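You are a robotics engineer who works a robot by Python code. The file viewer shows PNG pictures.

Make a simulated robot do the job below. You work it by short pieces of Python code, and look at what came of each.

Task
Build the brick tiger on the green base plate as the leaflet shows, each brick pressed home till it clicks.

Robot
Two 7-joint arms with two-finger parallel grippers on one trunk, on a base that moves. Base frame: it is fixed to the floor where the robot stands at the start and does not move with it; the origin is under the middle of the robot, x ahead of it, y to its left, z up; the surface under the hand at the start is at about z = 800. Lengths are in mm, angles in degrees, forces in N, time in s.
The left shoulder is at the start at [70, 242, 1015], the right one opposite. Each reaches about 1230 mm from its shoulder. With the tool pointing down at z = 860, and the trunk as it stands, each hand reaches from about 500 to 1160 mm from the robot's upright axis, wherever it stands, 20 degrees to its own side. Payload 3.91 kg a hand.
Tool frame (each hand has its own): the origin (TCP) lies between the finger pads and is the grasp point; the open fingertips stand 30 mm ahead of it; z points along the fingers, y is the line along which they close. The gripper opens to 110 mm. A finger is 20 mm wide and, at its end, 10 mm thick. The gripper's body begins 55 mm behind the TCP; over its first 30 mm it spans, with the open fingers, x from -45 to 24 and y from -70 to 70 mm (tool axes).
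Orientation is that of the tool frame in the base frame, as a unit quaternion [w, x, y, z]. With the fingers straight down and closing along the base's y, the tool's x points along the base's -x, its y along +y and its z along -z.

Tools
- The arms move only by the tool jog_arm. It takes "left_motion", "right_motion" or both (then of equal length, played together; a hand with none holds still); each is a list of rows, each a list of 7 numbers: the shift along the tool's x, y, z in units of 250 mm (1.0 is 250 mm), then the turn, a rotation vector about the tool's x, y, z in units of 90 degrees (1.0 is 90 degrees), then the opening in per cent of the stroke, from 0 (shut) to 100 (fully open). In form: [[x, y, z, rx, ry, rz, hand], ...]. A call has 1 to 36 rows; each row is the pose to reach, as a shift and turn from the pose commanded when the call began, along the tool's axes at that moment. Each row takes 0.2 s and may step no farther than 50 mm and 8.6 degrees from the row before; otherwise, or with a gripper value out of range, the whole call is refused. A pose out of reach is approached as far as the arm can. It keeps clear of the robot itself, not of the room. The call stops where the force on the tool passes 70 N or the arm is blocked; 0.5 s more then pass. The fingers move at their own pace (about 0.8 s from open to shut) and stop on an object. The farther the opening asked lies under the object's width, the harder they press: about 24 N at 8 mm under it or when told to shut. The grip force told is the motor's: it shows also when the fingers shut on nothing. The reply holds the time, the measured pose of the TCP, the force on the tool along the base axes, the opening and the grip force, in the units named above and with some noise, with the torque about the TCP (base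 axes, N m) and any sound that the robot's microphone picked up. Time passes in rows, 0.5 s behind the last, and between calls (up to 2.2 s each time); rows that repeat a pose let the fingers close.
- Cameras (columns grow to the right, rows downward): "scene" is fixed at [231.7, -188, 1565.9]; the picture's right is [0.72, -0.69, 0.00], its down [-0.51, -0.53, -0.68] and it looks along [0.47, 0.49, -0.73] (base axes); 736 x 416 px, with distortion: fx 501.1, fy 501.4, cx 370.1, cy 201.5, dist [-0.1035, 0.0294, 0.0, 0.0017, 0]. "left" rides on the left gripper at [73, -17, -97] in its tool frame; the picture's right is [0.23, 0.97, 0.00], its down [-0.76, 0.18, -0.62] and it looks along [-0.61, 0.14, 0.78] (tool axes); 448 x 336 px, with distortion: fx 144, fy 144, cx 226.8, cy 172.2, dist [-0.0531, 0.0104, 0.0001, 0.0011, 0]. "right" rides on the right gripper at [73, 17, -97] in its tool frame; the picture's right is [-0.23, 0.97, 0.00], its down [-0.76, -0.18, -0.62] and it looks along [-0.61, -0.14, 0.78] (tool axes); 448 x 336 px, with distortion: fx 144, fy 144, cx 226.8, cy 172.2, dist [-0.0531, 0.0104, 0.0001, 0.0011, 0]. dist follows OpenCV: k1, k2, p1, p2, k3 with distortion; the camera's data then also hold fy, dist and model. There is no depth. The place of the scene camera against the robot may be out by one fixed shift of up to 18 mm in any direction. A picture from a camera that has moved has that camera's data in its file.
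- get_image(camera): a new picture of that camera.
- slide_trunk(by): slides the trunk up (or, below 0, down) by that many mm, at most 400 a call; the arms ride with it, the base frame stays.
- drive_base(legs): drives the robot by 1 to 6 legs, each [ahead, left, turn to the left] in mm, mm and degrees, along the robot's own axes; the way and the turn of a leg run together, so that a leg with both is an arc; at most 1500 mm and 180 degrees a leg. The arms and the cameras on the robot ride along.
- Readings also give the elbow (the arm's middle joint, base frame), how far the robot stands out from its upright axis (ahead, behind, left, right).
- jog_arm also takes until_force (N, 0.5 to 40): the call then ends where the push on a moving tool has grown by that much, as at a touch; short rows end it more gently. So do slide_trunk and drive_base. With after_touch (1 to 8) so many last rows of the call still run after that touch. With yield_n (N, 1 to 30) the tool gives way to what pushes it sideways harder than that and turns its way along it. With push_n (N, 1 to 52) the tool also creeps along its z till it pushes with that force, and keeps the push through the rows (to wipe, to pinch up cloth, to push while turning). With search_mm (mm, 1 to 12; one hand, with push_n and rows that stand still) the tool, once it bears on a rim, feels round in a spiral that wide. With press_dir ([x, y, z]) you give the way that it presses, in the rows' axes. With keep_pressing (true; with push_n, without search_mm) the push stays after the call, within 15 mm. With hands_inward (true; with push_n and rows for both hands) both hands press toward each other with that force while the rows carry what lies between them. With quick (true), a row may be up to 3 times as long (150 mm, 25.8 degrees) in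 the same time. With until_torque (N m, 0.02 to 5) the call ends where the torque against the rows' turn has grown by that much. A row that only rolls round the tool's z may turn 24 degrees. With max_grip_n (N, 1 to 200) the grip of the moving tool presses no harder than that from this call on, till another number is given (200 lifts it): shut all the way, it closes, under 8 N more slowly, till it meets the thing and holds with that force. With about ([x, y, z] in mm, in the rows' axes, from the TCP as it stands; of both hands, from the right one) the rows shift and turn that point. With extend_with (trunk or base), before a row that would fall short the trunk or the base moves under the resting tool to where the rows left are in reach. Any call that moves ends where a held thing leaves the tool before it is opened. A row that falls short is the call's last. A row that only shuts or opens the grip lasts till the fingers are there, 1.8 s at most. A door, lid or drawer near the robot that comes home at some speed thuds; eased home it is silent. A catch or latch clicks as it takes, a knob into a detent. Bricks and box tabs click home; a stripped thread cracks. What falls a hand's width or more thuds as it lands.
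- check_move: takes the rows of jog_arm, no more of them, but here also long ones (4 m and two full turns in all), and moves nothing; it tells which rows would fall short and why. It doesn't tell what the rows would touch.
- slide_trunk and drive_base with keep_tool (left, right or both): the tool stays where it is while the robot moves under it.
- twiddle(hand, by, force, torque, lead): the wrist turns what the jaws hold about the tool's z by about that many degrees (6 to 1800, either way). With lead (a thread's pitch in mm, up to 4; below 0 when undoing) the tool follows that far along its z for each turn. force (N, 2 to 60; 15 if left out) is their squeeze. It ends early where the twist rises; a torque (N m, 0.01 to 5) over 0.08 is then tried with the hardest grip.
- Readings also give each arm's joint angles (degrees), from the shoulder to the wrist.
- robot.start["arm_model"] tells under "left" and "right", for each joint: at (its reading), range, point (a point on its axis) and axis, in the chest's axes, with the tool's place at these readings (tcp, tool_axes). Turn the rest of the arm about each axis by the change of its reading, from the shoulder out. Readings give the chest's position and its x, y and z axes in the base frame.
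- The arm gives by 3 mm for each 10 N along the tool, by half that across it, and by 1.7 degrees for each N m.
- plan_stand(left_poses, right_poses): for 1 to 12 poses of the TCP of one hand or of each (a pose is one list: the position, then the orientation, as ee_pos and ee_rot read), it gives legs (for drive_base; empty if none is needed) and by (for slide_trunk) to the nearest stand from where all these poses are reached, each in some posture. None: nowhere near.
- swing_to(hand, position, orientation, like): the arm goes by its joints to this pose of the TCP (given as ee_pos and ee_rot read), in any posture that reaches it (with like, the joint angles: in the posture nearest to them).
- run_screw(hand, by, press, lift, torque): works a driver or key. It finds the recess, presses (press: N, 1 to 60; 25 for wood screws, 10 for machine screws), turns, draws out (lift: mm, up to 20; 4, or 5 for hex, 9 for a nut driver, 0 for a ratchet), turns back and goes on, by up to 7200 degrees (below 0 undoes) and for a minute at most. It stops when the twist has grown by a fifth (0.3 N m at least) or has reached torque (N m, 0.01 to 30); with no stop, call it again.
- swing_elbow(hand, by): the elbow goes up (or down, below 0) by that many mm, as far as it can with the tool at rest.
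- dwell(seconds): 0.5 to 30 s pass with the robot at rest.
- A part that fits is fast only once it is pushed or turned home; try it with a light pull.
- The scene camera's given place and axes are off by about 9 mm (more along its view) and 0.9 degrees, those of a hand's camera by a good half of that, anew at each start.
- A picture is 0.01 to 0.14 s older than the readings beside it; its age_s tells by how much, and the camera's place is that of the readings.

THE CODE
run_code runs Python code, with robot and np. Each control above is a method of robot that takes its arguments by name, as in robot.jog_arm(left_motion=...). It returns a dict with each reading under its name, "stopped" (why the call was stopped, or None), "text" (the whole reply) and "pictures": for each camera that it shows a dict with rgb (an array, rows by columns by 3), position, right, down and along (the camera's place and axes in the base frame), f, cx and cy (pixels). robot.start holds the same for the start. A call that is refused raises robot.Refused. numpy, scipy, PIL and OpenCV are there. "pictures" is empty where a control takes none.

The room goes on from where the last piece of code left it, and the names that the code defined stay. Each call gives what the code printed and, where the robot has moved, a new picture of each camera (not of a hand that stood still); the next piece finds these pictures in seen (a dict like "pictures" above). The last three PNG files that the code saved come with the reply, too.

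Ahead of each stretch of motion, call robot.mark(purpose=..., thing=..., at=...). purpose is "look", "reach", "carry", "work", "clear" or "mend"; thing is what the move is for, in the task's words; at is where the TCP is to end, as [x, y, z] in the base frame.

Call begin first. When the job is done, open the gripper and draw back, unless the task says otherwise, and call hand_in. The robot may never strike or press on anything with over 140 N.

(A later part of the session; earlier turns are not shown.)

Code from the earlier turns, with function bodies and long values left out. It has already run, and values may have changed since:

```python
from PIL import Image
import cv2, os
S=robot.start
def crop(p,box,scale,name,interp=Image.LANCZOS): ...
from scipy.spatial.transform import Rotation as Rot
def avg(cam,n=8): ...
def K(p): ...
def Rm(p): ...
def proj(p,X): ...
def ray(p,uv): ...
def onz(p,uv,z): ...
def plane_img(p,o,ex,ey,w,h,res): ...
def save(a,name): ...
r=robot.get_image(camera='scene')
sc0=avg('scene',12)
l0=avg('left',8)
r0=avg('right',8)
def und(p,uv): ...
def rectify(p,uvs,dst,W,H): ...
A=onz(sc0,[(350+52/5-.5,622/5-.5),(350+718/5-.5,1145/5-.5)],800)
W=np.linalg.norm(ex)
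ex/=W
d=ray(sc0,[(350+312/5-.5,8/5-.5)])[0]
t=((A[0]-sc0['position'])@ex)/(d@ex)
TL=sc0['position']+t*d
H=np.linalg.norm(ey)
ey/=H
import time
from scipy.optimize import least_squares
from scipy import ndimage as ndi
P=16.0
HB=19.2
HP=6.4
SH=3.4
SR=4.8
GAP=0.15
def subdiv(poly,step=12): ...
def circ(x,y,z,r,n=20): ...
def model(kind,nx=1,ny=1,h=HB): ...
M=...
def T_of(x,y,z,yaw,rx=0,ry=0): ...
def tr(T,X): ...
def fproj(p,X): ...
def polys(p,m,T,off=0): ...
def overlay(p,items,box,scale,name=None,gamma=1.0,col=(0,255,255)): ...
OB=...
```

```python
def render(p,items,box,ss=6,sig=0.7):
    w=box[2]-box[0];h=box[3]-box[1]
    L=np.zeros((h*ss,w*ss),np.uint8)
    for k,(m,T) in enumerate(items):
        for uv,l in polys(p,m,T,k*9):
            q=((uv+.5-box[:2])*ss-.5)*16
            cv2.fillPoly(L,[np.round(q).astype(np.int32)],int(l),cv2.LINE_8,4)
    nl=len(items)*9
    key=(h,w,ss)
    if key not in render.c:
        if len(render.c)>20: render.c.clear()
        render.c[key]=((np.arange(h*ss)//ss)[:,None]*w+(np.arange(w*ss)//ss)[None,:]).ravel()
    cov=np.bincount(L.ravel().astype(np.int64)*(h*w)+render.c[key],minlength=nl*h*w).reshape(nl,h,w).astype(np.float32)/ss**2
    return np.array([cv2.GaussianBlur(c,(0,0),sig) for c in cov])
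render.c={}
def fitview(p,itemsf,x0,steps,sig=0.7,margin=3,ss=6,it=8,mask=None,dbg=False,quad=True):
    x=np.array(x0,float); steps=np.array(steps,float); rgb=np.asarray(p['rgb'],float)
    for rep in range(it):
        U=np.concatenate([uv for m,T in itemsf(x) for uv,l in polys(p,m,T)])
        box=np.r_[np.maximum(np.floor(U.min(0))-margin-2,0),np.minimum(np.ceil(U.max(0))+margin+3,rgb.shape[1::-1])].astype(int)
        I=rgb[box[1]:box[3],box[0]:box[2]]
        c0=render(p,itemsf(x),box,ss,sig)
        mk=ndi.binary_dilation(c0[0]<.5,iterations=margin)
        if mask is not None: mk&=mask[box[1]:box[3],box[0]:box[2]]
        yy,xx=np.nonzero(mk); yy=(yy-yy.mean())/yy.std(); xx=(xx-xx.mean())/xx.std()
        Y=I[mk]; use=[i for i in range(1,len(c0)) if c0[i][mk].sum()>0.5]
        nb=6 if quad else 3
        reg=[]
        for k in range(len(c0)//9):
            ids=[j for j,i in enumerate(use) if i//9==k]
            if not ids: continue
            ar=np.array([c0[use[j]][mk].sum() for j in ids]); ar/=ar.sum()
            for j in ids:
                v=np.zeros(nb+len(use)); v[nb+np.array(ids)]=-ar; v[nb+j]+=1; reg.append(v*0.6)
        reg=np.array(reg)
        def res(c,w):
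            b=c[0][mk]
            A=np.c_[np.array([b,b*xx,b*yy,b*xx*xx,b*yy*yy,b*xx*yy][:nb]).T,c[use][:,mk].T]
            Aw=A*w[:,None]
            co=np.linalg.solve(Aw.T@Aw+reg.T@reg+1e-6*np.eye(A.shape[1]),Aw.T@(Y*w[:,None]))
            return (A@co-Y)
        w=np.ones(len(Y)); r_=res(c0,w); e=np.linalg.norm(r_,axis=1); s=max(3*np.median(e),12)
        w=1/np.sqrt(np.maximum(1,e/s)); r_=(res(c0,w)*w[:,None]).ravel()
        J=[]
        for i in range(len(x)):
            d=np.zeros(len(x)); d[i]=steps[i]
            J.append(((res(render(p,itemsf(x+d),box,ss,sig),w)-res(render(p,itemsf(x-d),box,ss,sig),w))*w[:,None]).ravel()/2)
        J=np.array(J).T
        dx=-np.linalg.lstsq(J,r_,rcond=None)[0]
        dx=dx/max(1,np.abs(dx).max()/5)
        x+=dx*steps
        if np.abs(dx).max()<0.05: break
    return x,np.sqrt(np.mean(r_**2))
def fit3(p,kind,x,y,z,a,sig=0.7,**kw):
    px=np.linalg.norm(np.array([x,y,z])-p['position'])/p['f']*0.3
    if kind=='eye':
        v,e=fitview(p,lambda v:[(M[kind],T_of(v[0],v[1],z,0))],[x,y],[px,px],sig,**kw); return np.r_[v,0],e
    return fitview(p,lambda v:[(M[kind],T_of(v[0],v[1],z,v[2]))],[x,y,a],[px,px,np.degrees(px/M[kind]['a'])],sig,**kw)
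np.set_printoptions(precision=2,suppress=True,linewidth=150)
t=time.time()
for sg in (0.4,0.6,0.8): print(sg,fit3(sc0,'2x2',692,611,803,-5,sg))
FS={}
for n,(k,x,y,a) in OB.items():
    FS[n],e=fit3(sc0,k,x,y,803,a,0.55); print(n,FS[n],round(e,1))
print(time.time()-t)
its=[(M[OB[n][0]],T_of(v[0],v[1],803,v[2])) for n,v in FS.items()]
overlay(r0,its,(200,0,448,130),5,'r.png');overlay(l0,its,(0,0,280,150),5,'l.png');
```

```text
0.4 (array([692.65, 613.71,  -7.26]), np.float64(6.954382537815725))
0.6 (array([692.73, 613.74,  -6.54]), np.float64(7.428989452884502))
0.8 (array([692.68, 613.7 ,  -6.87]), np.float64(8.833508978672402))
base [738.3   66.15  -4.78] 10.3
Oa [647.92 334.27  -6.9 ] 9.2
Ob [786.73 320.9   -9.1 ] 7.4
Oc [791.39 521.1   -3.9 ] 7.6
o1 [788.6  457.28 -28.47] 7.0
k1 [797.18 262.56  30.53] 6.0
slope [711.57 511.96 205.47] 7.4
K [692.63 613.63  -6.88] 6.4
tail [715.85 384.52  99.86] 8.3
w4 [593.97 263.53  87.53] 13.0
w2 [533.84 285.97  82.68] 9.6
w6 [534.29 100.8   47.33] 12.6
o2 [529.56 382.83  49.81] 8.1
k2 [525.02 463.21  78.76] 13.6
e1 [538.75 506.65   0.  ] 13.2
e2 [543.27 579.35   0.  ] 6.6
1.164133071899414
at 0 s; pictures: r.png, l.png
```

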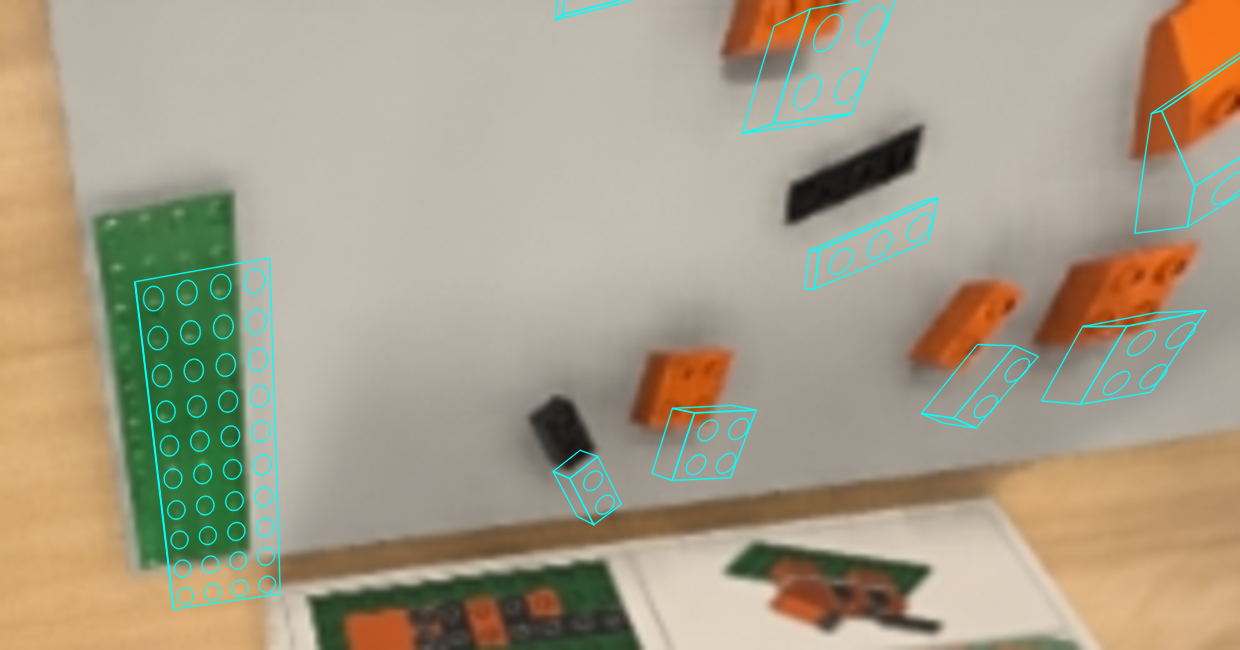

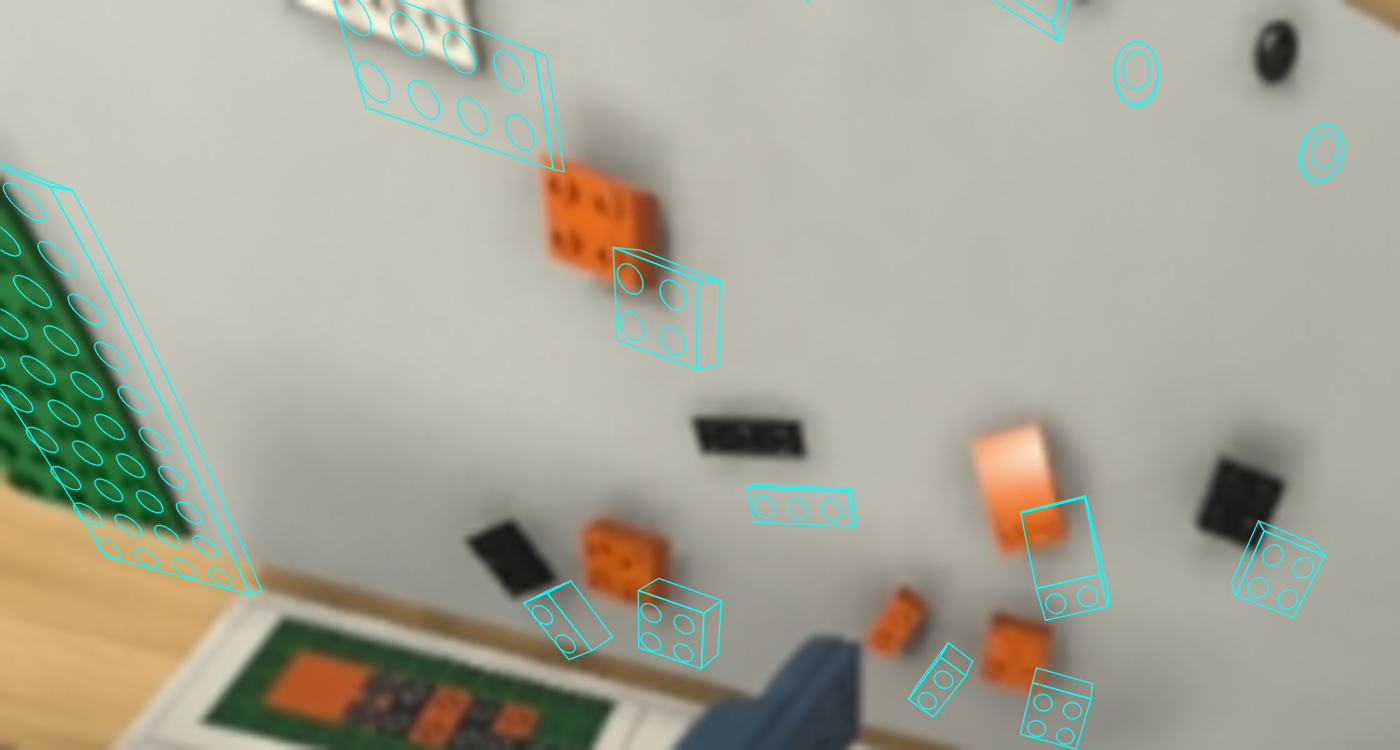

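```python
Lpx={'Oa':(600,222),'Ob':(625,562),'Oc':(1017,652),'o1':(895,622),'k1':(510,558),'slope':(1018,488),'K':(1240,502),'tail':(750,437),'e2':(1276,52)}
Rpx={'base':(180,390),'Ob':(682,388),'Oc':(1115,295),'o1':(965,324),'k1':(562,432),'tail':(855,175)}
def init_fit(p,n,uv,z,sig,**kw):
    k=OB[n][0]; X=onz(p,[uv],z+M[k]['h']*0.55)[0]
    return fit3(p,k,X[0],X[1],z,FS[n][2],sig,it=15,**kw)
for sg in (0.6,0.8,1.0,1.2): print(sg,init_fit(l0,'K',np.array(Lpx['K'])/5-.5,803,sg),init_fit(r0,'tail',np.array(Rpx['tail'])/5-.5,803,sg-.2))
FL={};FR={}
for n,uv in Lpx.items(): FL[n],e=init_fit(l0,n,np.array(uv)/5-.5,803,0.95); print('L',n,FL[n],FL[n]-FS[n],round(e,1))
for n,uv in Rpx.items(): FR[n],e=init_fit(r0,n,np.array(uv)/5-.5,803,0.6); print('R',n,FR[n],FR[n]-FS[n],round(e,1))
overlay(r0,[(M[OB[n][0]],T_of(v[0],v[1],803,v[2])) for n,v in FR.items()],(200,0,448,130),5,'r.png')
overlay(l0,[(M[OB[n][0]],T_of(v[0],v[1],803,v[2])) for n,v in FL.items()],(0,0,280,150),5,'l.png')
overlay(l0,[],(80,110,360,260),5,'lf.png',gamma=0.6);
print(S['left_ee_pos'],S['left_ee_rot'],r['text'],r['taken'])
print([ (lambda q:(q['position'],q['along']))(robot.get_image(camera='left')['pictures']['left']) for i in range(3)])
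```

```text
0.6 (array([666.73, 585.33,  -5.8 ]), np.float64(5.012545139705318)) (array([592.27, -73.95,  86.34]), np.float64(1.8387445062016234))
0.8 (array([666.67, 585.38,  -5.46]), np.float64(3.932878260931849)) (array([592.5 , -74.22,  86.05]), np.float64(1.826918159984264))
1.0 (array([666.65, 585.33,  -5.55]), np.float64(4.646121899354262)) (array([593.04, -73.9 ,  84.82]), np.float64(1.8427927359450729))
1.2 (array([666.89, 585.41,  -5.29]), np.float64(6.145934045660267)) (array([593.89, -72.21,  82.88]), np.float64(1.8559774956041533))
L Oa [624.83 313.31  -7.3 ] [-23.09 -20.95  -0.41] 8.0
L Ob [759.67 299.78  -8.47] [-27.06 -21.12   0.63] 7.0
L Oc [763.95 496.03  -1.61] [-27.44 -25.07   2.29] 5.7
L o1 [761.46 433.09 -23.7 ] [-27.14 -24.2    4.77] 9.0
L k1 [770.22 241.49  30.61] [-26.97 -21.08   0.08] 6.0
L slope [682.78 485.87 207.13] [-28.79 -26.08   1.66] 13.6
L K [666.69 585.3   -5.33] [-25.94 -28.34   1.56] 4.4
L tail [690.05 362.37  99.97] [-25.8  -22.14   0.11] 5.7
L e2 [521.94 554.07   0.  ] [-21.32 -25.28   0.  ] 8.1
R base [ 566.15 -444.94   -7.86] [-172.15 -511.08   -3.08] 3.7
R Ob [ 642.64 -191.04   -6.39] [-144.08 -511.94    2.71] 6.2
R Oc [656.07  42.71  -3.79] [-135.31 -478.39    0.11] 9.2
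R o1 [658.47 -40.71 -16.49] [-130.13 -497.99   11.98] 5.3
R k1 [ 638.72 -272.35    6.93] [-158.47 -534.91  -23.6 ] 0.4
R tail [592.5  -74.22  86.05] [-123.35 -458.73  -13.81] 1.8
[677.5, 540.4, 1077.0] [-0.001, 0.0, 1.0, 0.0] taken 
[(array([ 606.4,  523.2, 1175.9]), array([ 0.61,  0.14, -0.78])), (array([ 606.4,  523.2, 1175.9]), array([ 0.61,  0.14, -0.78])), (array([ 606.4,  523.2, 1175.9]), array([ 0.61,  0.14, -0.78]))]
at 0 s; pictures: r.png, l.png, lf.png
```

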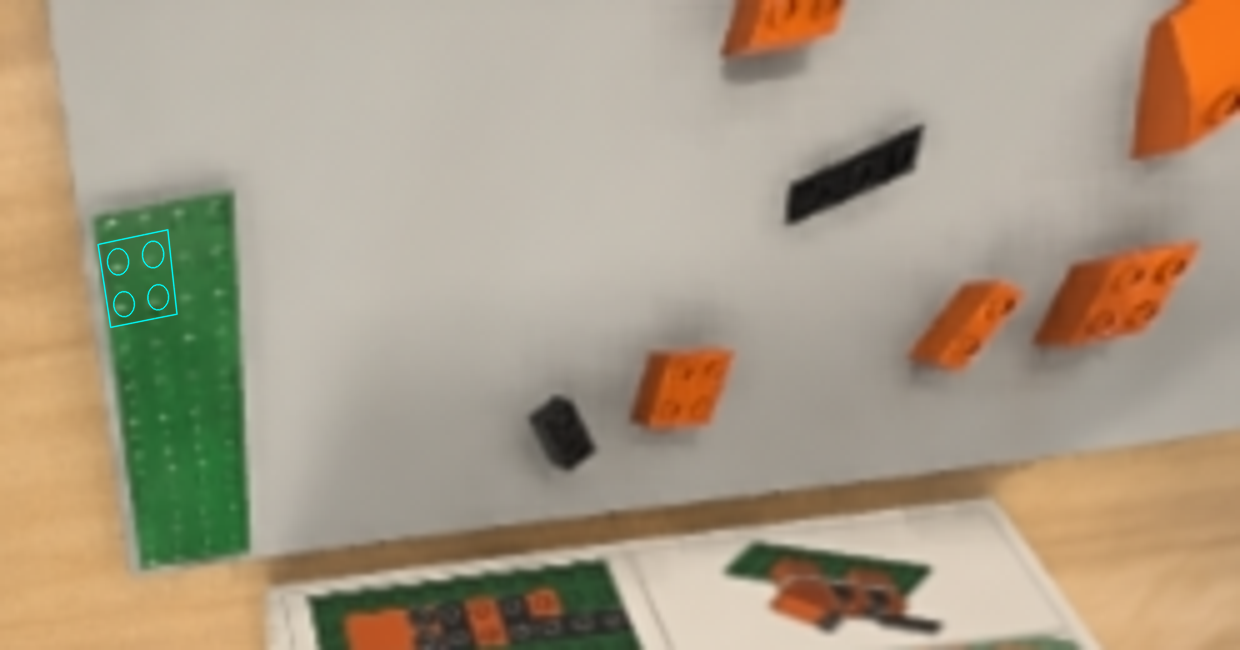

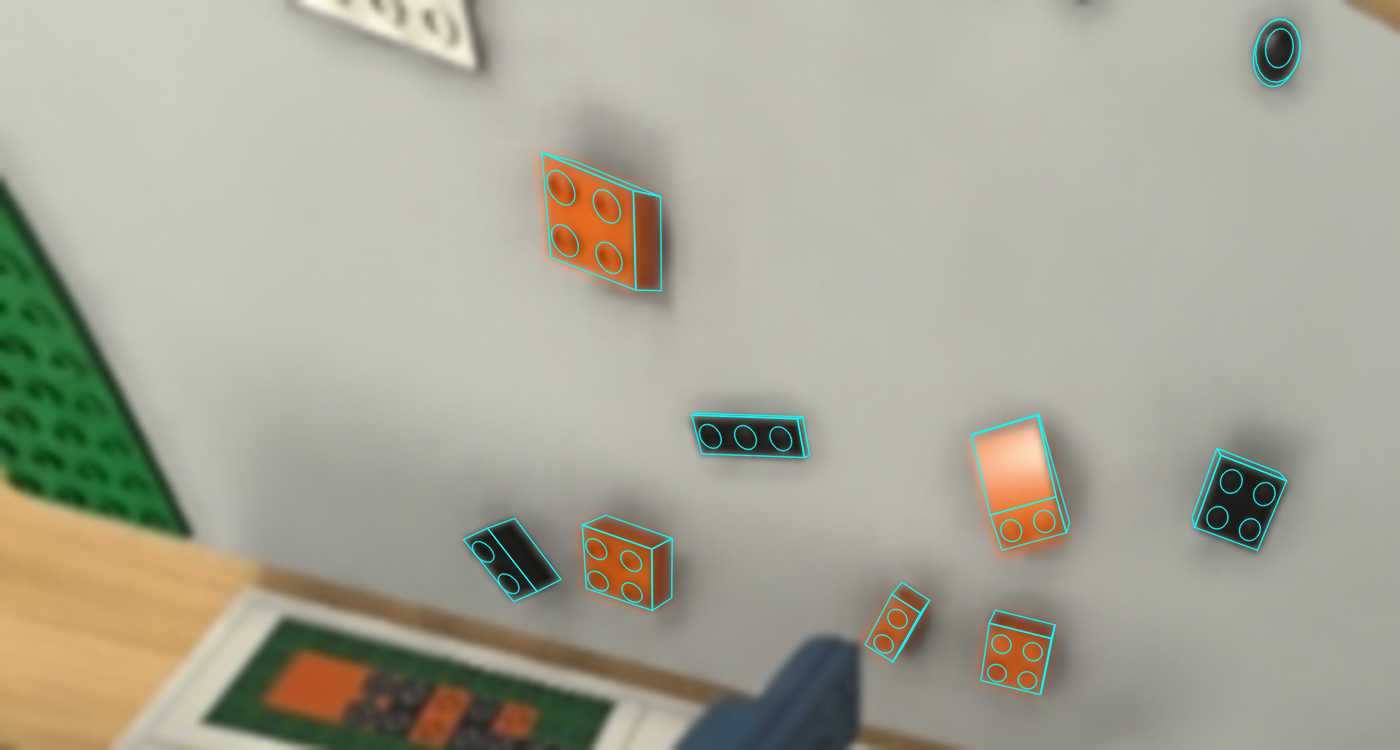

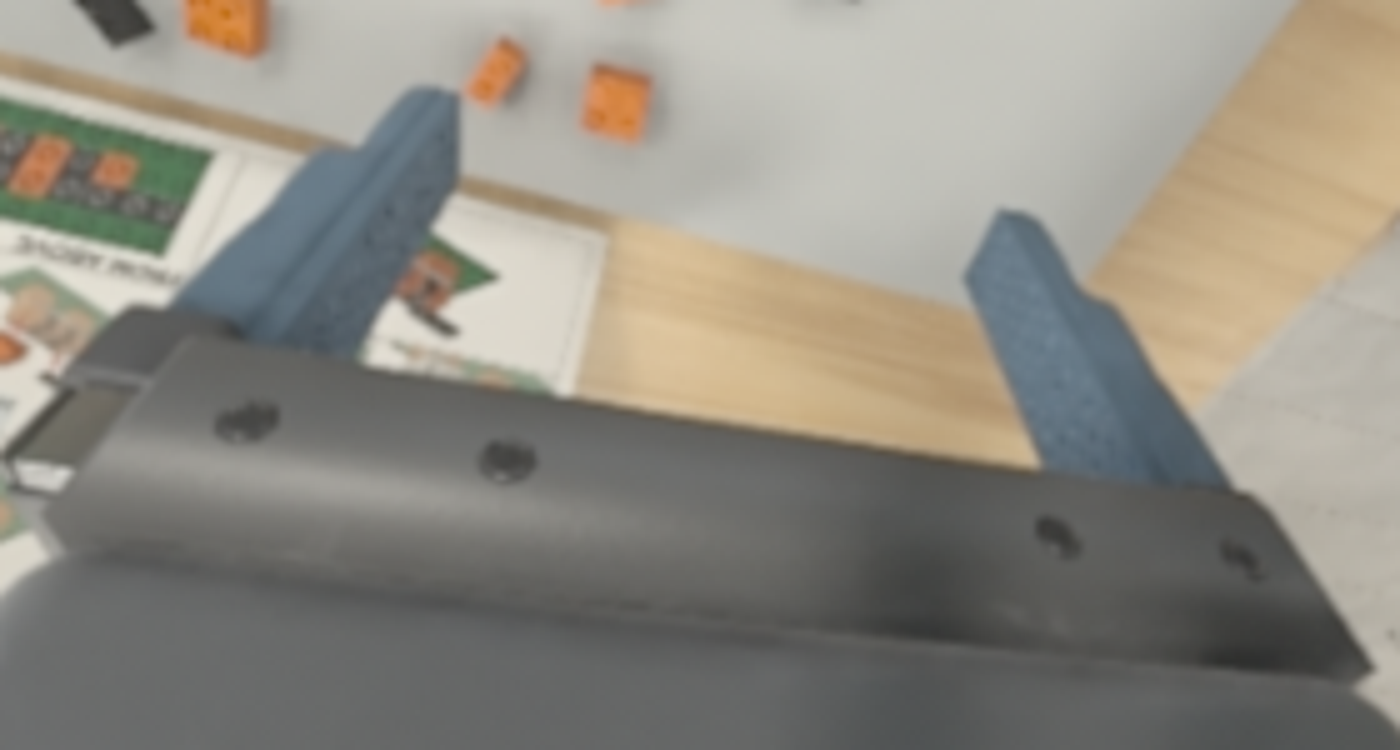

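```python
for n,uv in Rpx.items(): FR[n],e=init_fit(r0,n,np.array(uv)/5-.5+[200,0],803,0.6); print('R',n,FR[n],FR[n]-FS[n],round(e,1))
SIG={'scene':0.5,'left':0.8,'right':0.55}
CAL={'scene':np.zeros(6),'left':np.zeros(6),'right':np.zeros(6)}
def corr(p,c):
    if isinstance(c,str): c=CAL[c]
    R=Rm(p); q={k:v for k,v in p.items() if k!='_R'}
    R2=Rot.from_rotvec(np.radians(c[3:])).as_matrix().T@R
    q['position']=p['position']+c[:3]@R; q['right'],q['down'],q['along']=R2; q['_R']=R2
    return q
def keypts(k):
    m=M[k]; h=m['h']*0.65
    if k=='eye': return np.array([[0,0,h]])
    return np.array([[0,0,h],[m['a'],0,h],[-m['a'],0,h],[0,m['b'],h],[0,-m['b'],h]])
OBS=[]  # (cam, raw picture, name, uv keypoints, weight)
def addobs(cam,praw,pused,n,T,w=1.0):
    OBS.append((cam,{k:v for k,v in praw.items() if k!='rgb'},n,fproj(pused,tr(T,keypts(OB[n][0]))),w))
for n,v in FS.items(): addobs('scene',sc0,sc0,n,T_of(v[0],v[1],803,v[2]))
for n,v in FL.items(): addobs('left',l0,l0,n,T_of(v[0],v[1],803,v[2]),0.3 if n=='slope' else 1)
for n,v in FR.items(): addobs('right',r0,r0,n,T_of(v[0],v[1],803,v[2]))
names=list(OB); POSE={n:FS[n]+[-25,-22,0] for n in names}; ZM=803.
def BA(zprior=(802,4),extra=None,verbose=True):
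    global ZM
    cams=list(CAL)
    def unpack(x): return {c:x[6*i:6*i+6] for i,c in enumerate(cams)},x[18],{n:x[19+3*i:22+3*i] for i,n in enumerate(names)}
    def f(x,show=False):
        C,z,Pz=unpack(x); r=[]
        for cam,p,n,uv,w in OBS:
            q=corr(p,C[cam]); k=OB[n][0]; kp=keypts(k); v=Pz[n]
            e=fproj(q,tr(T_of(v[0],v[1],z,v[2]),kp[:1]))[0]-uv[0]
            r+=list(e/0.15*w); da=0
            if k!='eye':
                X=onz(q,uv,z+kp[0,2]); d=X[1]-X[2]; d2=X[3]-X[4]; d=d[:2]*M[k]['a']+np.array([d2[1],-d2[0]])*M[k]['b']
                da=(np.degrees(np.arctan2(d[1],d[0]))-v[2]+180)%360-180
                r.append(np.radians(da)*np.linalg.norm(uv[1]-uv[2])/0.3*w)
            else: r.append(v[2])
            if show: print(cam,n,e,round(da,2))
        r+=list(C['scene']/[14,14,16,.9,.9,.9])+list(C['left']/[3,3,4,.45,.45,.45])+list(C['right']/[3,3,4,.45,.45,.45])+[(z-zprior[0])/zprior[1]]
        if extra: r+=list(extra(C,z,Pz))
        return np.array(r)
    x0=np.concatenate([CAL[c] for c in cams]+[[ZM]]+[POSE[n] for n in names])
    s=least_squares(f,x0,loss='soft_l1',f_scale=2)
    C,ZM,Pz=unpack(s.x); CAL.update(C); POSE.update(Pz)
    sd=np.sqrt(np.diag(np.linalg.pinv(s.jac.T@s.jac))); Cs,zs,Ps=unpack(sd)
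    if verbose: f(s.x,True)
    for c in cams: print(c,CAL[c],Cs[c])
    print('zm',ZM,zs)
    for n in names: print(n,POSE[n],Ps[n])
BA()
```

```text
R base [710.77  52.63  -5.04] [-27.53 -13.51  -0.26] 8.4
R Ob [757.43 303.36  -9.  ] [-29.3  -17.54   0.1 ] 7.1
R Oc [762.24 501.05  -2.74] [-29.15 -20.06   1.15] 9.3
R o1 [759.68 437.58 -30.45] [-28.92 -19.7   -1.99] 8.0
R k1 [766.88 245.41  30.28] [-30.3  -17.15  -0.25] 5.2
R tail [687.46 366.89  99.73] [-28.39 -17.63  -0.13] 6.0
scene base [ 0.07 -0.05] 0.03
scene Oa [ 0.06 -0.05] 0.23
scene Ob [-0.06 -0.01] -0.31
scene Oc [-0.01 -0.23] -1.38
scene o1 [ 0.13 -0.11] 0.23
scene k1 [-0.06  0.19] 0.02
scene slope [-0.03  0.11] -0.27
scene K [0.06 0.12] -0.95
scene tail [-0.15  0.09] 0.05
scene w4 [0. 0.] 0.0
scene w2 [ 0. -0.] -0.0
scene w6 [-0. -0.] 0.0
scene o2 [0. 0.] -0.0
scene k2 [ 0. -0.] -0.0
scene e1 [ 0. -0.] 0
scene e2 [-0.01 -0.06] 0
left Oa [ 0.02 -0.06] -0.12
left Ob [-0.08  0.09] 0.3
left Oc [-0.07 -0.11] 0.93
left o1 [-0.02 -0.04] 5.21
left k1 [ 0.09 -0.02] 0.01
left slope [0.17 1.33] 1.52
left K [0.08 0.03] 0.71
left tail [-0.02  0.07] -0.02
left e2 [-0.02 -0.02] 0
right base [ 0.01 -0.09] -0.03
right Ob [ 0.   -0.03] 0.05
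right Oc [-0.01 -0.  ] 0.18
right o1 [ 0.04 -0.08] -1.14
right k1 [-0.01  0.15] -0.05
right tail [-0.03  0.05] -0.02
scene [-0.88 13.87 -3.14 -0.53 -0.24  0.14] [5.14 3.8  5.83 0.16 0.27 0.22]
left [ 0.07  1.06 -1.19  0.01  0.25  0.26] [2.73 2.51 2.75 0.3  0.24 0.24]
right [ 0.16 -0.8   1.67 -0.34 -0.01 -0.11] [2.66 2.6  2.89 0.32 0.24 0.24]
zm 802.6336416963273 3.1298258494771636
base [713.24  51.67  -4.91] [3.16 2.74 0.33]
Oa [624.08 315.25  -7.21] [2.89 2.35 0.75]
Ob [759.4  301.45  -8.85] [3.09 2.36 0.79]
Oc [763.83 497.84  -2.66] [3.3  2.9  0.77]
o1 [761.28 434.88 -28.98] [3.19 2.65 0.88]
k1 [769.38 243.87  30.48] [3.13 2.37 0.83]
slope [685.3  488.68 205.54] [3.12 2.83 1.04]
K [666.63 588.12  -6.12] [3.23 3.26 0.98]
tail [689.75 364.2   99.89] [2.98 2.39 0.52]
w4 [571.27 246.12  87.59] [2.89 2.36 0.65]
w2 [512.29 268.43  82.73] [2.95 2.45 1.23]
w6 [513.13  86.28  47.39] [3.11 2.7  0.45]
o2 [507.87 363.62  49.73] [2.98 2.57 1.4 ]
k2 [503.23 442.56  78.78] [3.06 2.78 1.5 ]
e1 [516.56 485.18   0.  ] [3.11 2.88 1.  ]
e2 [520.91 556.62   0.  ] [3.22 3.1  0.71]
at 0 s; pictures: none, as the robot has not moved
```

```python
R0=np.diag([-1.,1,-1])
def Rq(q): return Rot.from_quat([q[1],q[2],q[3],q[0]]).as_matrix()
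def Ry(psi): return Rot.from_euler('z',psi,degrees=True).as_matrix()@R0
def TT(p,R):
    T=np.eye(4);T[:3,:3]=R;T[:3,3]=p;return T
def meas(r,h='left'): return TT(r[h+'_ee_pos'],Rq(r[h+'_ee_rot']))
def ypr(T): return Rot.from_matrix(T[:3,:3]@R0).as_euler('ZYX',degrees=True)
CMD={h:TT(S[h+'_ee_pos'],R0) for h in ('left','right')}; OPEN={'left':110.,'right':110.}
def row(T0,T,op):
    D=np.linalg.inv(T0)@T
    return [float(v) for v in np.r_[D[:3,3]/250,np.degrees(Rot.from_matrix(D[:3,:3]).as_rotvec())/90,np.clip(op/1.1,0,100)]]
for n,psi in [('Oc',-2.7),('Ob',-9),('Oa',-7),('w6',47),('o1',61),('k1',-60),('o2',-40),('k2',-11),('slope',25),('tail',-80),('tail',10),('e1',0),('e1',-60),('e2',-60),('e2',60),('base',-5),('base',-95),('base',85)]:
    v=POSE[n]; q=robot.check_move(left_motion=[row(CMD['left'],TT((v[0],v[1],930),Ry(psi)),50),row(CMD['left'],TT((v[0],v[1],833),Ry(psi)),50)])
    print(n,psi,q['text'])
print(robot.check_move(right_motion=[row(CMD['right'],TT((720,-230,1130),Ry(0)),110)])['text'])
def drawpts(p,lines,box,scale,name,gamma=0.7):
    im=overlay(p,[],box,scale,None,gamma)
    for X in lines:
        q=((fproj(p,np.array(X,float))+.5-np.array(box[:2]))*scale-.5)*16
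        cv2.polylines(im,[np.round(q).astype(np.int32)],True,(255,255,0),1,cv2.LINE_AA,4)
    save(im,name)
def fingers(T,w):
    out=[]
    for s in (1,-1):
        out.append(tr(T,[(10,s*w/2,30),(-10,s*w/2,30),(-10,s*w/2,0),(10,s*w/2,0)]))
        out.append(tr(T,[(10,s*w/2,30),(10,s*(w/2+10),30),(10,s*(w/2+10),0),(10,s*w/2,0)]))
    return out
drawpts(corr(l0,'left'),fingers(meas(S),110),(100,110,340,230),6,'lf.png')
drawpts(corr(r0,'right'),fingers(meas(S,'right'),110),(120,110,360,230),6,'rf.png')
drawpts(corr(sc0,'scene'),fingers(meas(S),110)+fingers(meas(S,'right'),110),(220,0,640,180),3.5,'sf.png')
```

```text
Oc -2.7 every row is in reach
Ob -9 every row is in reach
Oa -7 every row is in reach
w6 47 every row is in reach
o1 61 every row is in reach
k1 -60 every row is in reach
o2 -40 every row is in reach
k2 -11 every row is in reach
slope 25 every row is in reach
tail -80 every row is in reach
tail 10 every row is in reach
e1 0 every row is in reach
e1 -60 every row is in reach
e2 -60 every row is in reach
e2 60 every row is in reach
base -5 left hand would fall short: row 1, 2 (row 1: the arm would meet the other arm; short by 84.0 mm and 0.0 degrees; another posture of the arm reaches the last pose; with extend_with the robot looks for a place from which the rows are in reach)
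base -95 left hand would fall short: row 1, 2 (row 1: the arm would meet the other arm; short by 85.0 mm and 16.0 degrees; another posture of the arm reaches the last pose; with extend_with the robot looks for a place from which the rows are in reach)
base 85 left hand would fall short: row 1, 2 (row 1: the arm would meet the other arm; short by 84.0 mm and 14.0 degrees; another posture of the arm reaches the last pose; with extend_with the robot looks for a place from which the rows are in reach)
every row is in reach
at 0 s; pictures: scene, lf.png, rf.png, sf.png
```

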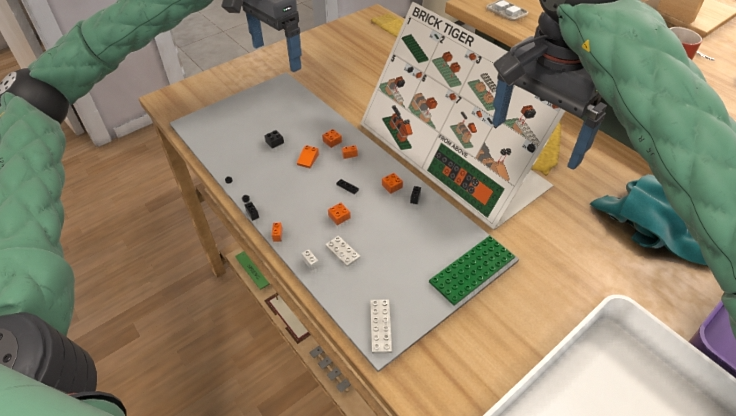

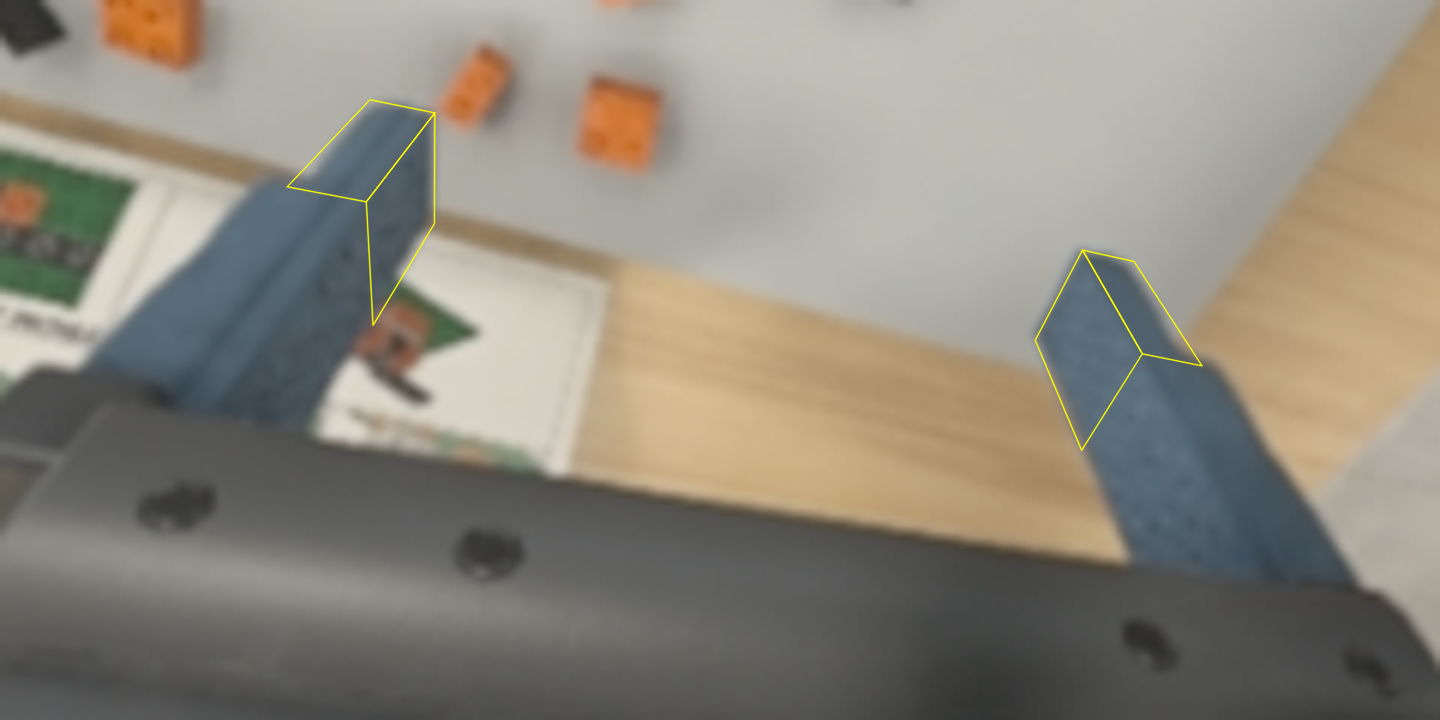

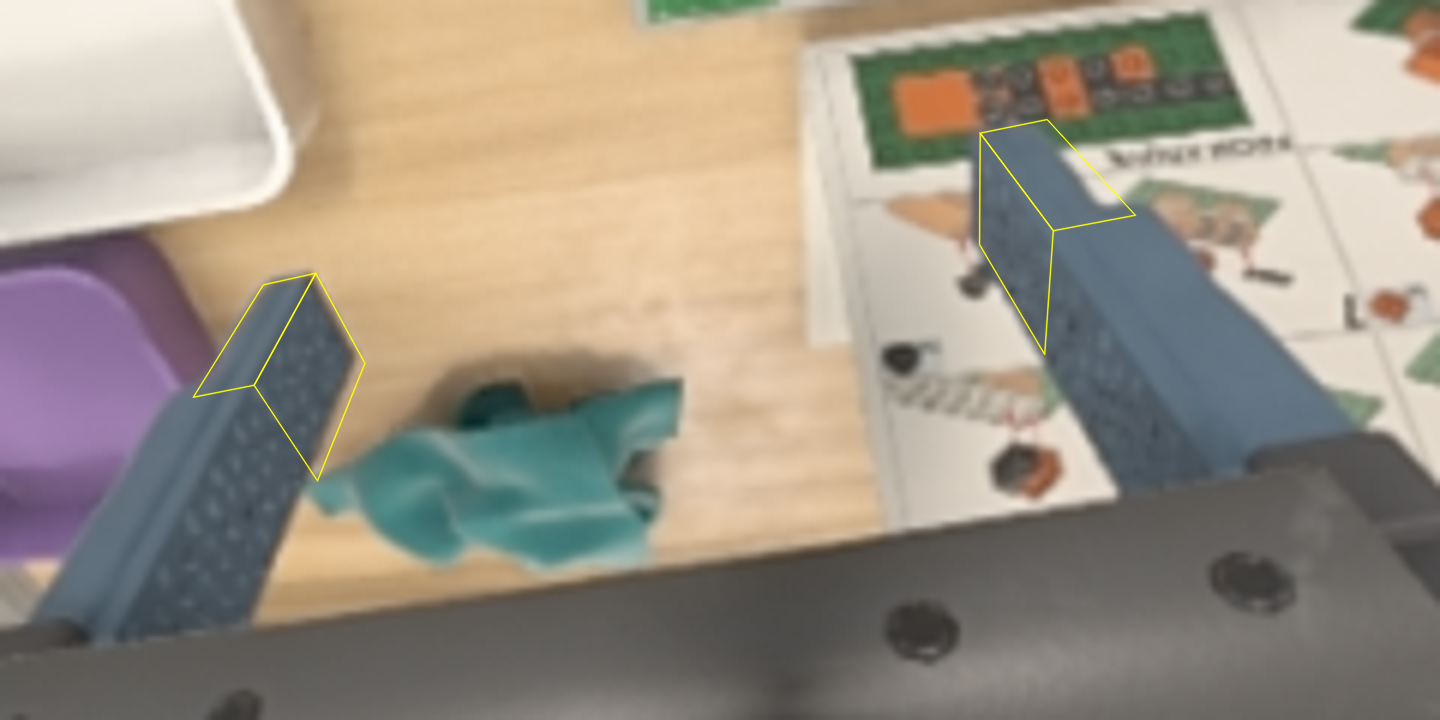

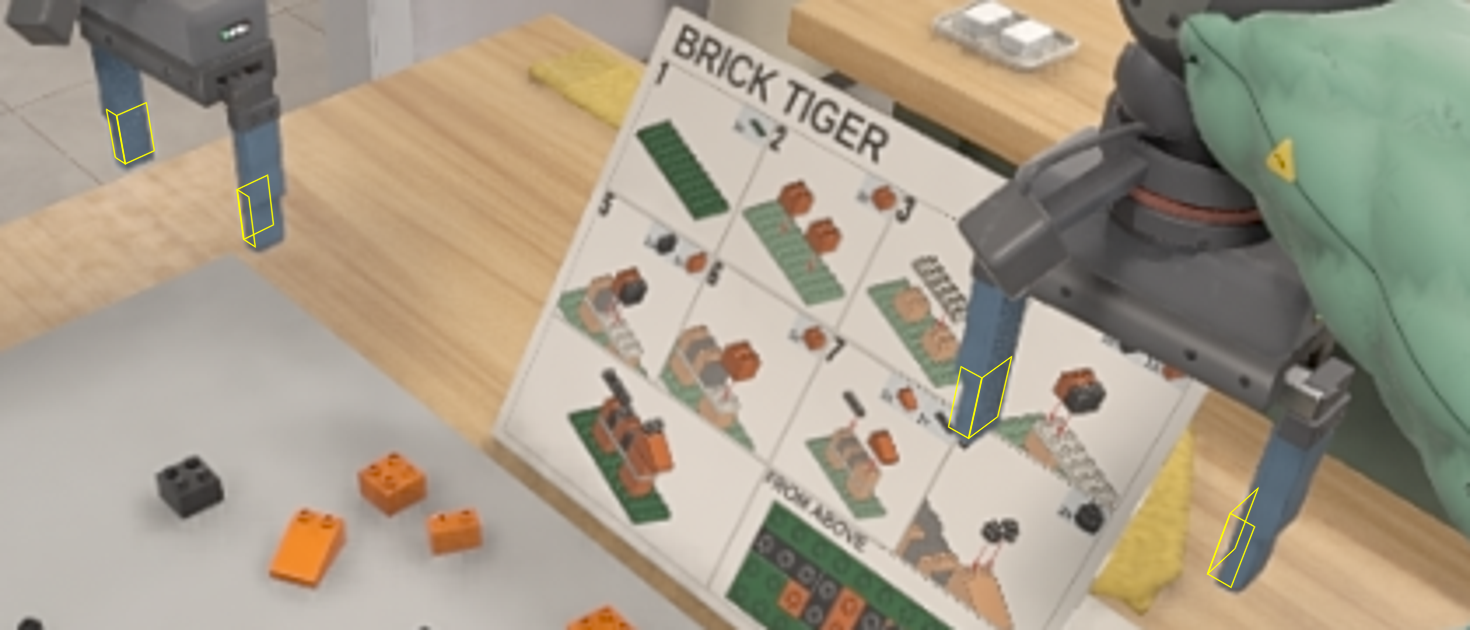

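```python
FOBS=[('left',l0,tr(meas(S),[(10,-55,30),(-10,-55,30),(10,55,30),(-10,55,30)]),np.array([(433,114),(432,224),(1082,250),(1036,338)])/6-.5+[100,110]),
('right',r0,tr(meas(S,'right'),[(10,-55,30),(-10,-55,30),(10,55,30),(-10,55,30)]),np.array([(310,272),(357,357),(975,130),(971,240)])/6-.5+[120,110])]
def extra(C,z,Pz): return np.concatenate([(fproj(corr(p,C[c]),X)-uv).ravel()/0.6 for c,p,X,uv in FOBS])
BA(extra=extra,verbose=False)
from scipy.interpolate import BSpline
from scipy.spatial.transform import Slerp
LOG=[]
def path(h,pos,psi,op=None,via=(),vmax=44,wmax=8.0,acc=16,turn=(0,1),opw=(0,0.7),R=None):
    T0=CMD[h]; op0=OPEN[h]; op=op0 if op is None else op
    C=np.array([T0[:3,3]]+[np.array(v,float) for v in via]+[np.array(pos,float)])
    k=min(2,len(C)-1); kn=np.r_[np.zeros(k),np.linspace(0,1,len(C)-k+1),np.ones(k)]
    X=BSpline(kn,C,k)(np.linspace(0,1,600)); s=np.r_[0,np.cumsum(np.linalg.norm(np.diff(X,axis=0),axis=1))]; L=max(s[-1],1e-6)
    R1=Ry(psi) if R is None else R
    sl=Slerp([0,1],Rot.from_matrix([T0[:3,:3],R1])); ang=np.degrees(Rot.from_matrix(T0[:3,:3].T@R1).magnitude())
    for n in range(2,60):
        v=np.minimum(np.minimum(np.arange(n)+.6,np.arange(n)[::-1]+.45)*acc,vmax)
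        if v.sum()<L: continue
        u=np.cumsum(v)/v.sum(); a=np.clip((u-turn[0])/(turn[1]-turn[0]),0,1)
        if np.diff(np.r_[0,a]).max()*ang<=wmax: break
    o=op0+(op-op0)*np.clip((u-opw[0])/(opw[1]-opw[0]),0,1)
    return [(TT([np.interp(ui*L,s,X[:,j]) for j in range(3)],sl(ai).as_matrix()),oi) for ui,ai,oi in zip(u,a,o)]
def rep(r,h='left'):
    T=meas(r,h)
    print('t',r['time_s'],h,'pos',T[:3,3],'ypr',ypr(T),'cmd',CMD[h][:3,3],ypr(CMD[h]),'F',r[h+'_force'],'Tq',r[h+'_torque'],'w',r[h+'_gripper_width'],'grip',r[h+'_finger_force'],'stopped',r['stopped'])
    known=('time_s','left_','right_','trunk travel','robot x','stands out','chest')
    ex=[l for l in r['text'].split('\n') if not l.startswith(known) or 'mean' in l]
    if ex: print('   ',' | '.join(ex))
def run(left=None,right=None,**kw):
    global LAST
    d={h:w for h,w in (('left',left),('right',right)) if w}
    n=max(len(w) for w in d.values())
    a={h+'_motion':[row(CMD[h],T,o) for T,o in w+[w[-1]]*(n-len(w))] for h,w in d.items()}
    r=robot.jog_arm(**a,**kw); LAST=r
    for h,w in d.items(): CMD[h]=w[-1][0].copy(); OPEN[h]=w[-1][1]; rep(r,h)
    LOG.append({k:v for k,v in r.items() if k!='pictures'})
    return r
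v=POSE['Oc']; tgt=[v[0],v[1],ZM+30+42]
robot.mark(purpose='reach',thing='orange 2x2 brick (hind legs)',at=[float(v[0]),float(v[1]),float(ZM+37)])
r=run(left=path('left',tgt,v[2],48,via=[(v[0],v[1],960)]),right=path('right',(715,-240,1125),0))
print(r['text'])
```

```text
scene [-1.21 13.02 -2.24 -0.55 -0.23  0.13] [4.08 3.05 2.23 0.16 0.22 0.14]
left [ 0.12  0.83 -0.97 -0.08  0.29  0.26] [0.65 0.76 0.77 0.26 0.19 0.16]
right [ 1.44 -0.18  1.78 -0.32 -0.05 -0.17] [0.53 0.72 0.77 0.26 0.16 0.12]
zm 802.6063374551986 1.6755173574865247
base [713.84  52.36  -4.9 ] [1.49 0.71 0.24]
Oa [624.61 315.85  -7.2 ] [1.15 0.75 0.72]
Ob [759.87 302.06  -8.84] [1.35 0.6  0.75]
Oc [764.22 498.26  -2.64] [1.45 0.9  0.73]
o1 [761.69 435.36 -28.96] [1.38 0.76 0.85]
k1 [769.87 244.52  30.47] [1.41 0.59 0.8 ]
slope [685.72 489.11 205.55] [1.31 0.95 1.01]
K [667.02 588.47  -6.09] [1.28 1.11 0.95]
tail [690.21 364.75  99.91] [1.24 0.64 0.47]
w4 [571.83 246.72  87.61] [1.17 0.86 0.61]
w2 [512.85 269.01  82.74] [1.16 1.04 1.21]
w6 [513.74  86.96  47.4 ] [1.41 1.03 0.39]
o2 [508.41 364.13  49.74] [1.12 1.09 1.38]
k2 [503.75 443.01  78.79] [1.14 1.16 1.49]
e1 [517.07 485.59  -0.  ] [1.18 1.15 1.  ]
e2 [521.42 556.92   0.  ] [1.24 1.05 0.71]
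t 3.1 left pos [762.9 494.9 877.2] ypr [-2.75  0.    0.11] cmd [764.22 498.26 874.61] [-2.64  0.    0.  ] F [-0.3, -0.1, 0.7] Tq [0.0, -0.01, 0.01] w 47.4 grip 0.0 stopped None
    left joints allow a turn about the tool's z of: [200.0, -140.0] | right joints allow a turn about the tool's z of: [310.0, -50.0]
t 3.1 right pos [ 716.8 -239.  1126.4] ypr [ 0.11  0.11 -0.11] cmd [ 715. -240. 1125.] [0. 0. 0.] F [-0.1, 0.0, -0.6] Tq [-0.04, 0.02, 0.01] w 110.1 grip 0.0 stopped None
    left joints allow a turn about the tool's z of: [200.0, -140.0] | right joints allow a turn about the tool's z of: [310.0, -50.0]
time_s: 3.1
left_ee_pos: [762.9, 494.9, 877.2]
left_ee_rot: [0.0, 0.024, 1.0, 0.001]
left_force: [-0.3, -0.1, 0.7]
left_torque: [0.0, -0.01, 0.01]
left_gripper_width: 47.4
left_finger_force: 0.0
left_joint angles: [84.6, 66.8, -76.6, 99.4, 88.8, -98.4, 29.6]
left_elbow: [314.7, 725.8, 998.6]
right_ee_pos: [716.8, -239.0, 1126.4]
right_ee_rot: [-0.001, -0.001, 1.0, -0.001]
right_force: [-0.1, 0.0, -0.6]
right_torque: [-0.04, 0.02, 0.01]
right_gripper_width: 110.1
right_finger_force: 0.0
right_joint angles: [113.9, 48.8, -87.3, 103.1, -69.8, 105.9, -122.4]
right_elbow: [419.0, -624.3, 1170.9]
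left joints allow a turn about the tool's z of: [200.0, -140.0]
right joints allow a turn about the tool's z of: [310.0, -50.0]
trunk travel left (down, up): [-460.0, 480.0]
robot x, y, heading: [-0.1, 2.1, 0.2]
stands out: [821.0, 270.0, 813.0, 708.0]
chest position: [8.3, 1.2, 1013.8]
chest axes: [[1.0, 0.0, -0.0088], [0.0, 1.0, -0.0013], [0.0088, 0.0013, 1.0]]
at 3 s; pictures: scene, right, left
```

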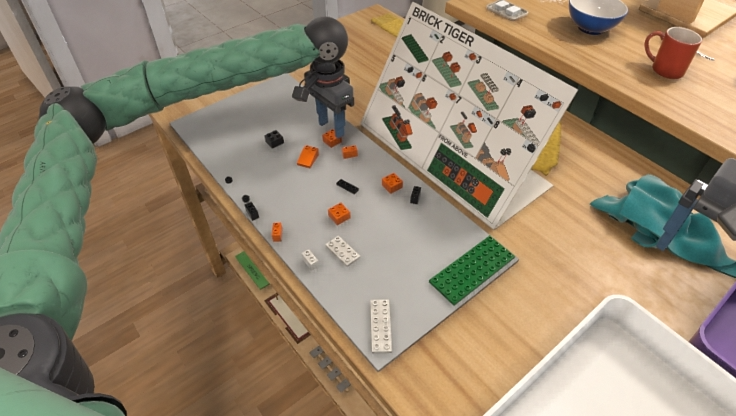

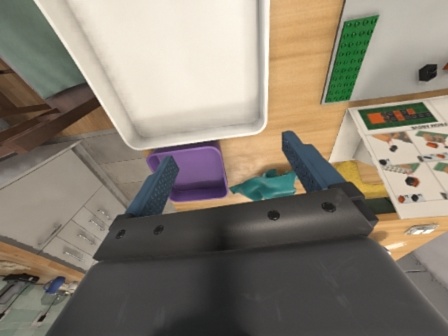

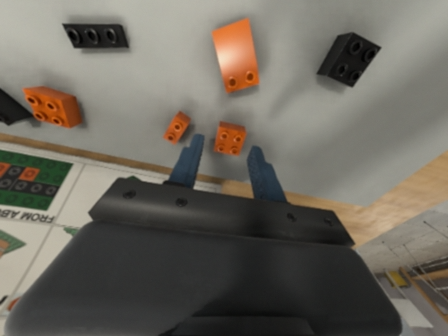

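```python
def Tcam(p): return TT(p['position'],Rm(p).T)
for rr,pp,h in ((S,S['pictures']['left'],'left'),(r,seen['left'],'left'),(S,S['pictures']['right'],'right'),(r,seen['right'],'right')):
    D=np.linalg.inv(meas(rr,h))@Tcam(pp); print(h,pp['position'],D[:3,3],np.round(D[:3,:3].T,4).tolist())
print({k:v['position'] for k,v in r['pictures'].items()})
l1=avg('left',6); sc1=avg('scene',10); r1=avg('right',6)
print(l1['position'])
def items(ns=None): return [(M[OB[n][0]],T_of(POSE[n][0],POSE[n][1],ZM,POSE[n][2])) for n in (ns or names)]
overlay(corr(l1,'left'),items(['Oc','o1','slope','K','tail','Ob']),(0,0,400,200),3.6,'l.png')
save(plane_img(sc1,TL,ex,ey,W,H,0.28),'leaf.png')
```

```text
left [ 606.4  523.2 1175.9] [ 71.3  -17.2  -98.76] [[0.2286, 0.9735, 0.0009], [-0.7609, 0.1792, -0.6236], [-0.6073, 0.1419, 0.7817]]
left [689.3 479.6 975.6] [ 72.79 -18.62 -98.43] [[0.2284, 0.9736, 0.0011], [-0.7606, 0.1791, -0.624], [-0.6077, 0.1417, 0.7814]]
right [ 665.8   40.2 1240.5] [ 73.57  17.15 -96.33] [[-0.2291, 0.9734, -0.0011], [-0.7612, -0.1799, -0.6231], [-0.6067, -0.142, 0.7821]]
right [ 642.3 -222.3 1223. ] [ 74.66  16.66 -96.48] [[-0.2281, 0.9736, 0.0001], [-0.7614, -0.1783, -0.6232], [-0.6068, -0.1422, 0.782]]
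{}
[689.3 479.6 975.6]
at 3 s; pictures: l.png, leaf.png
```

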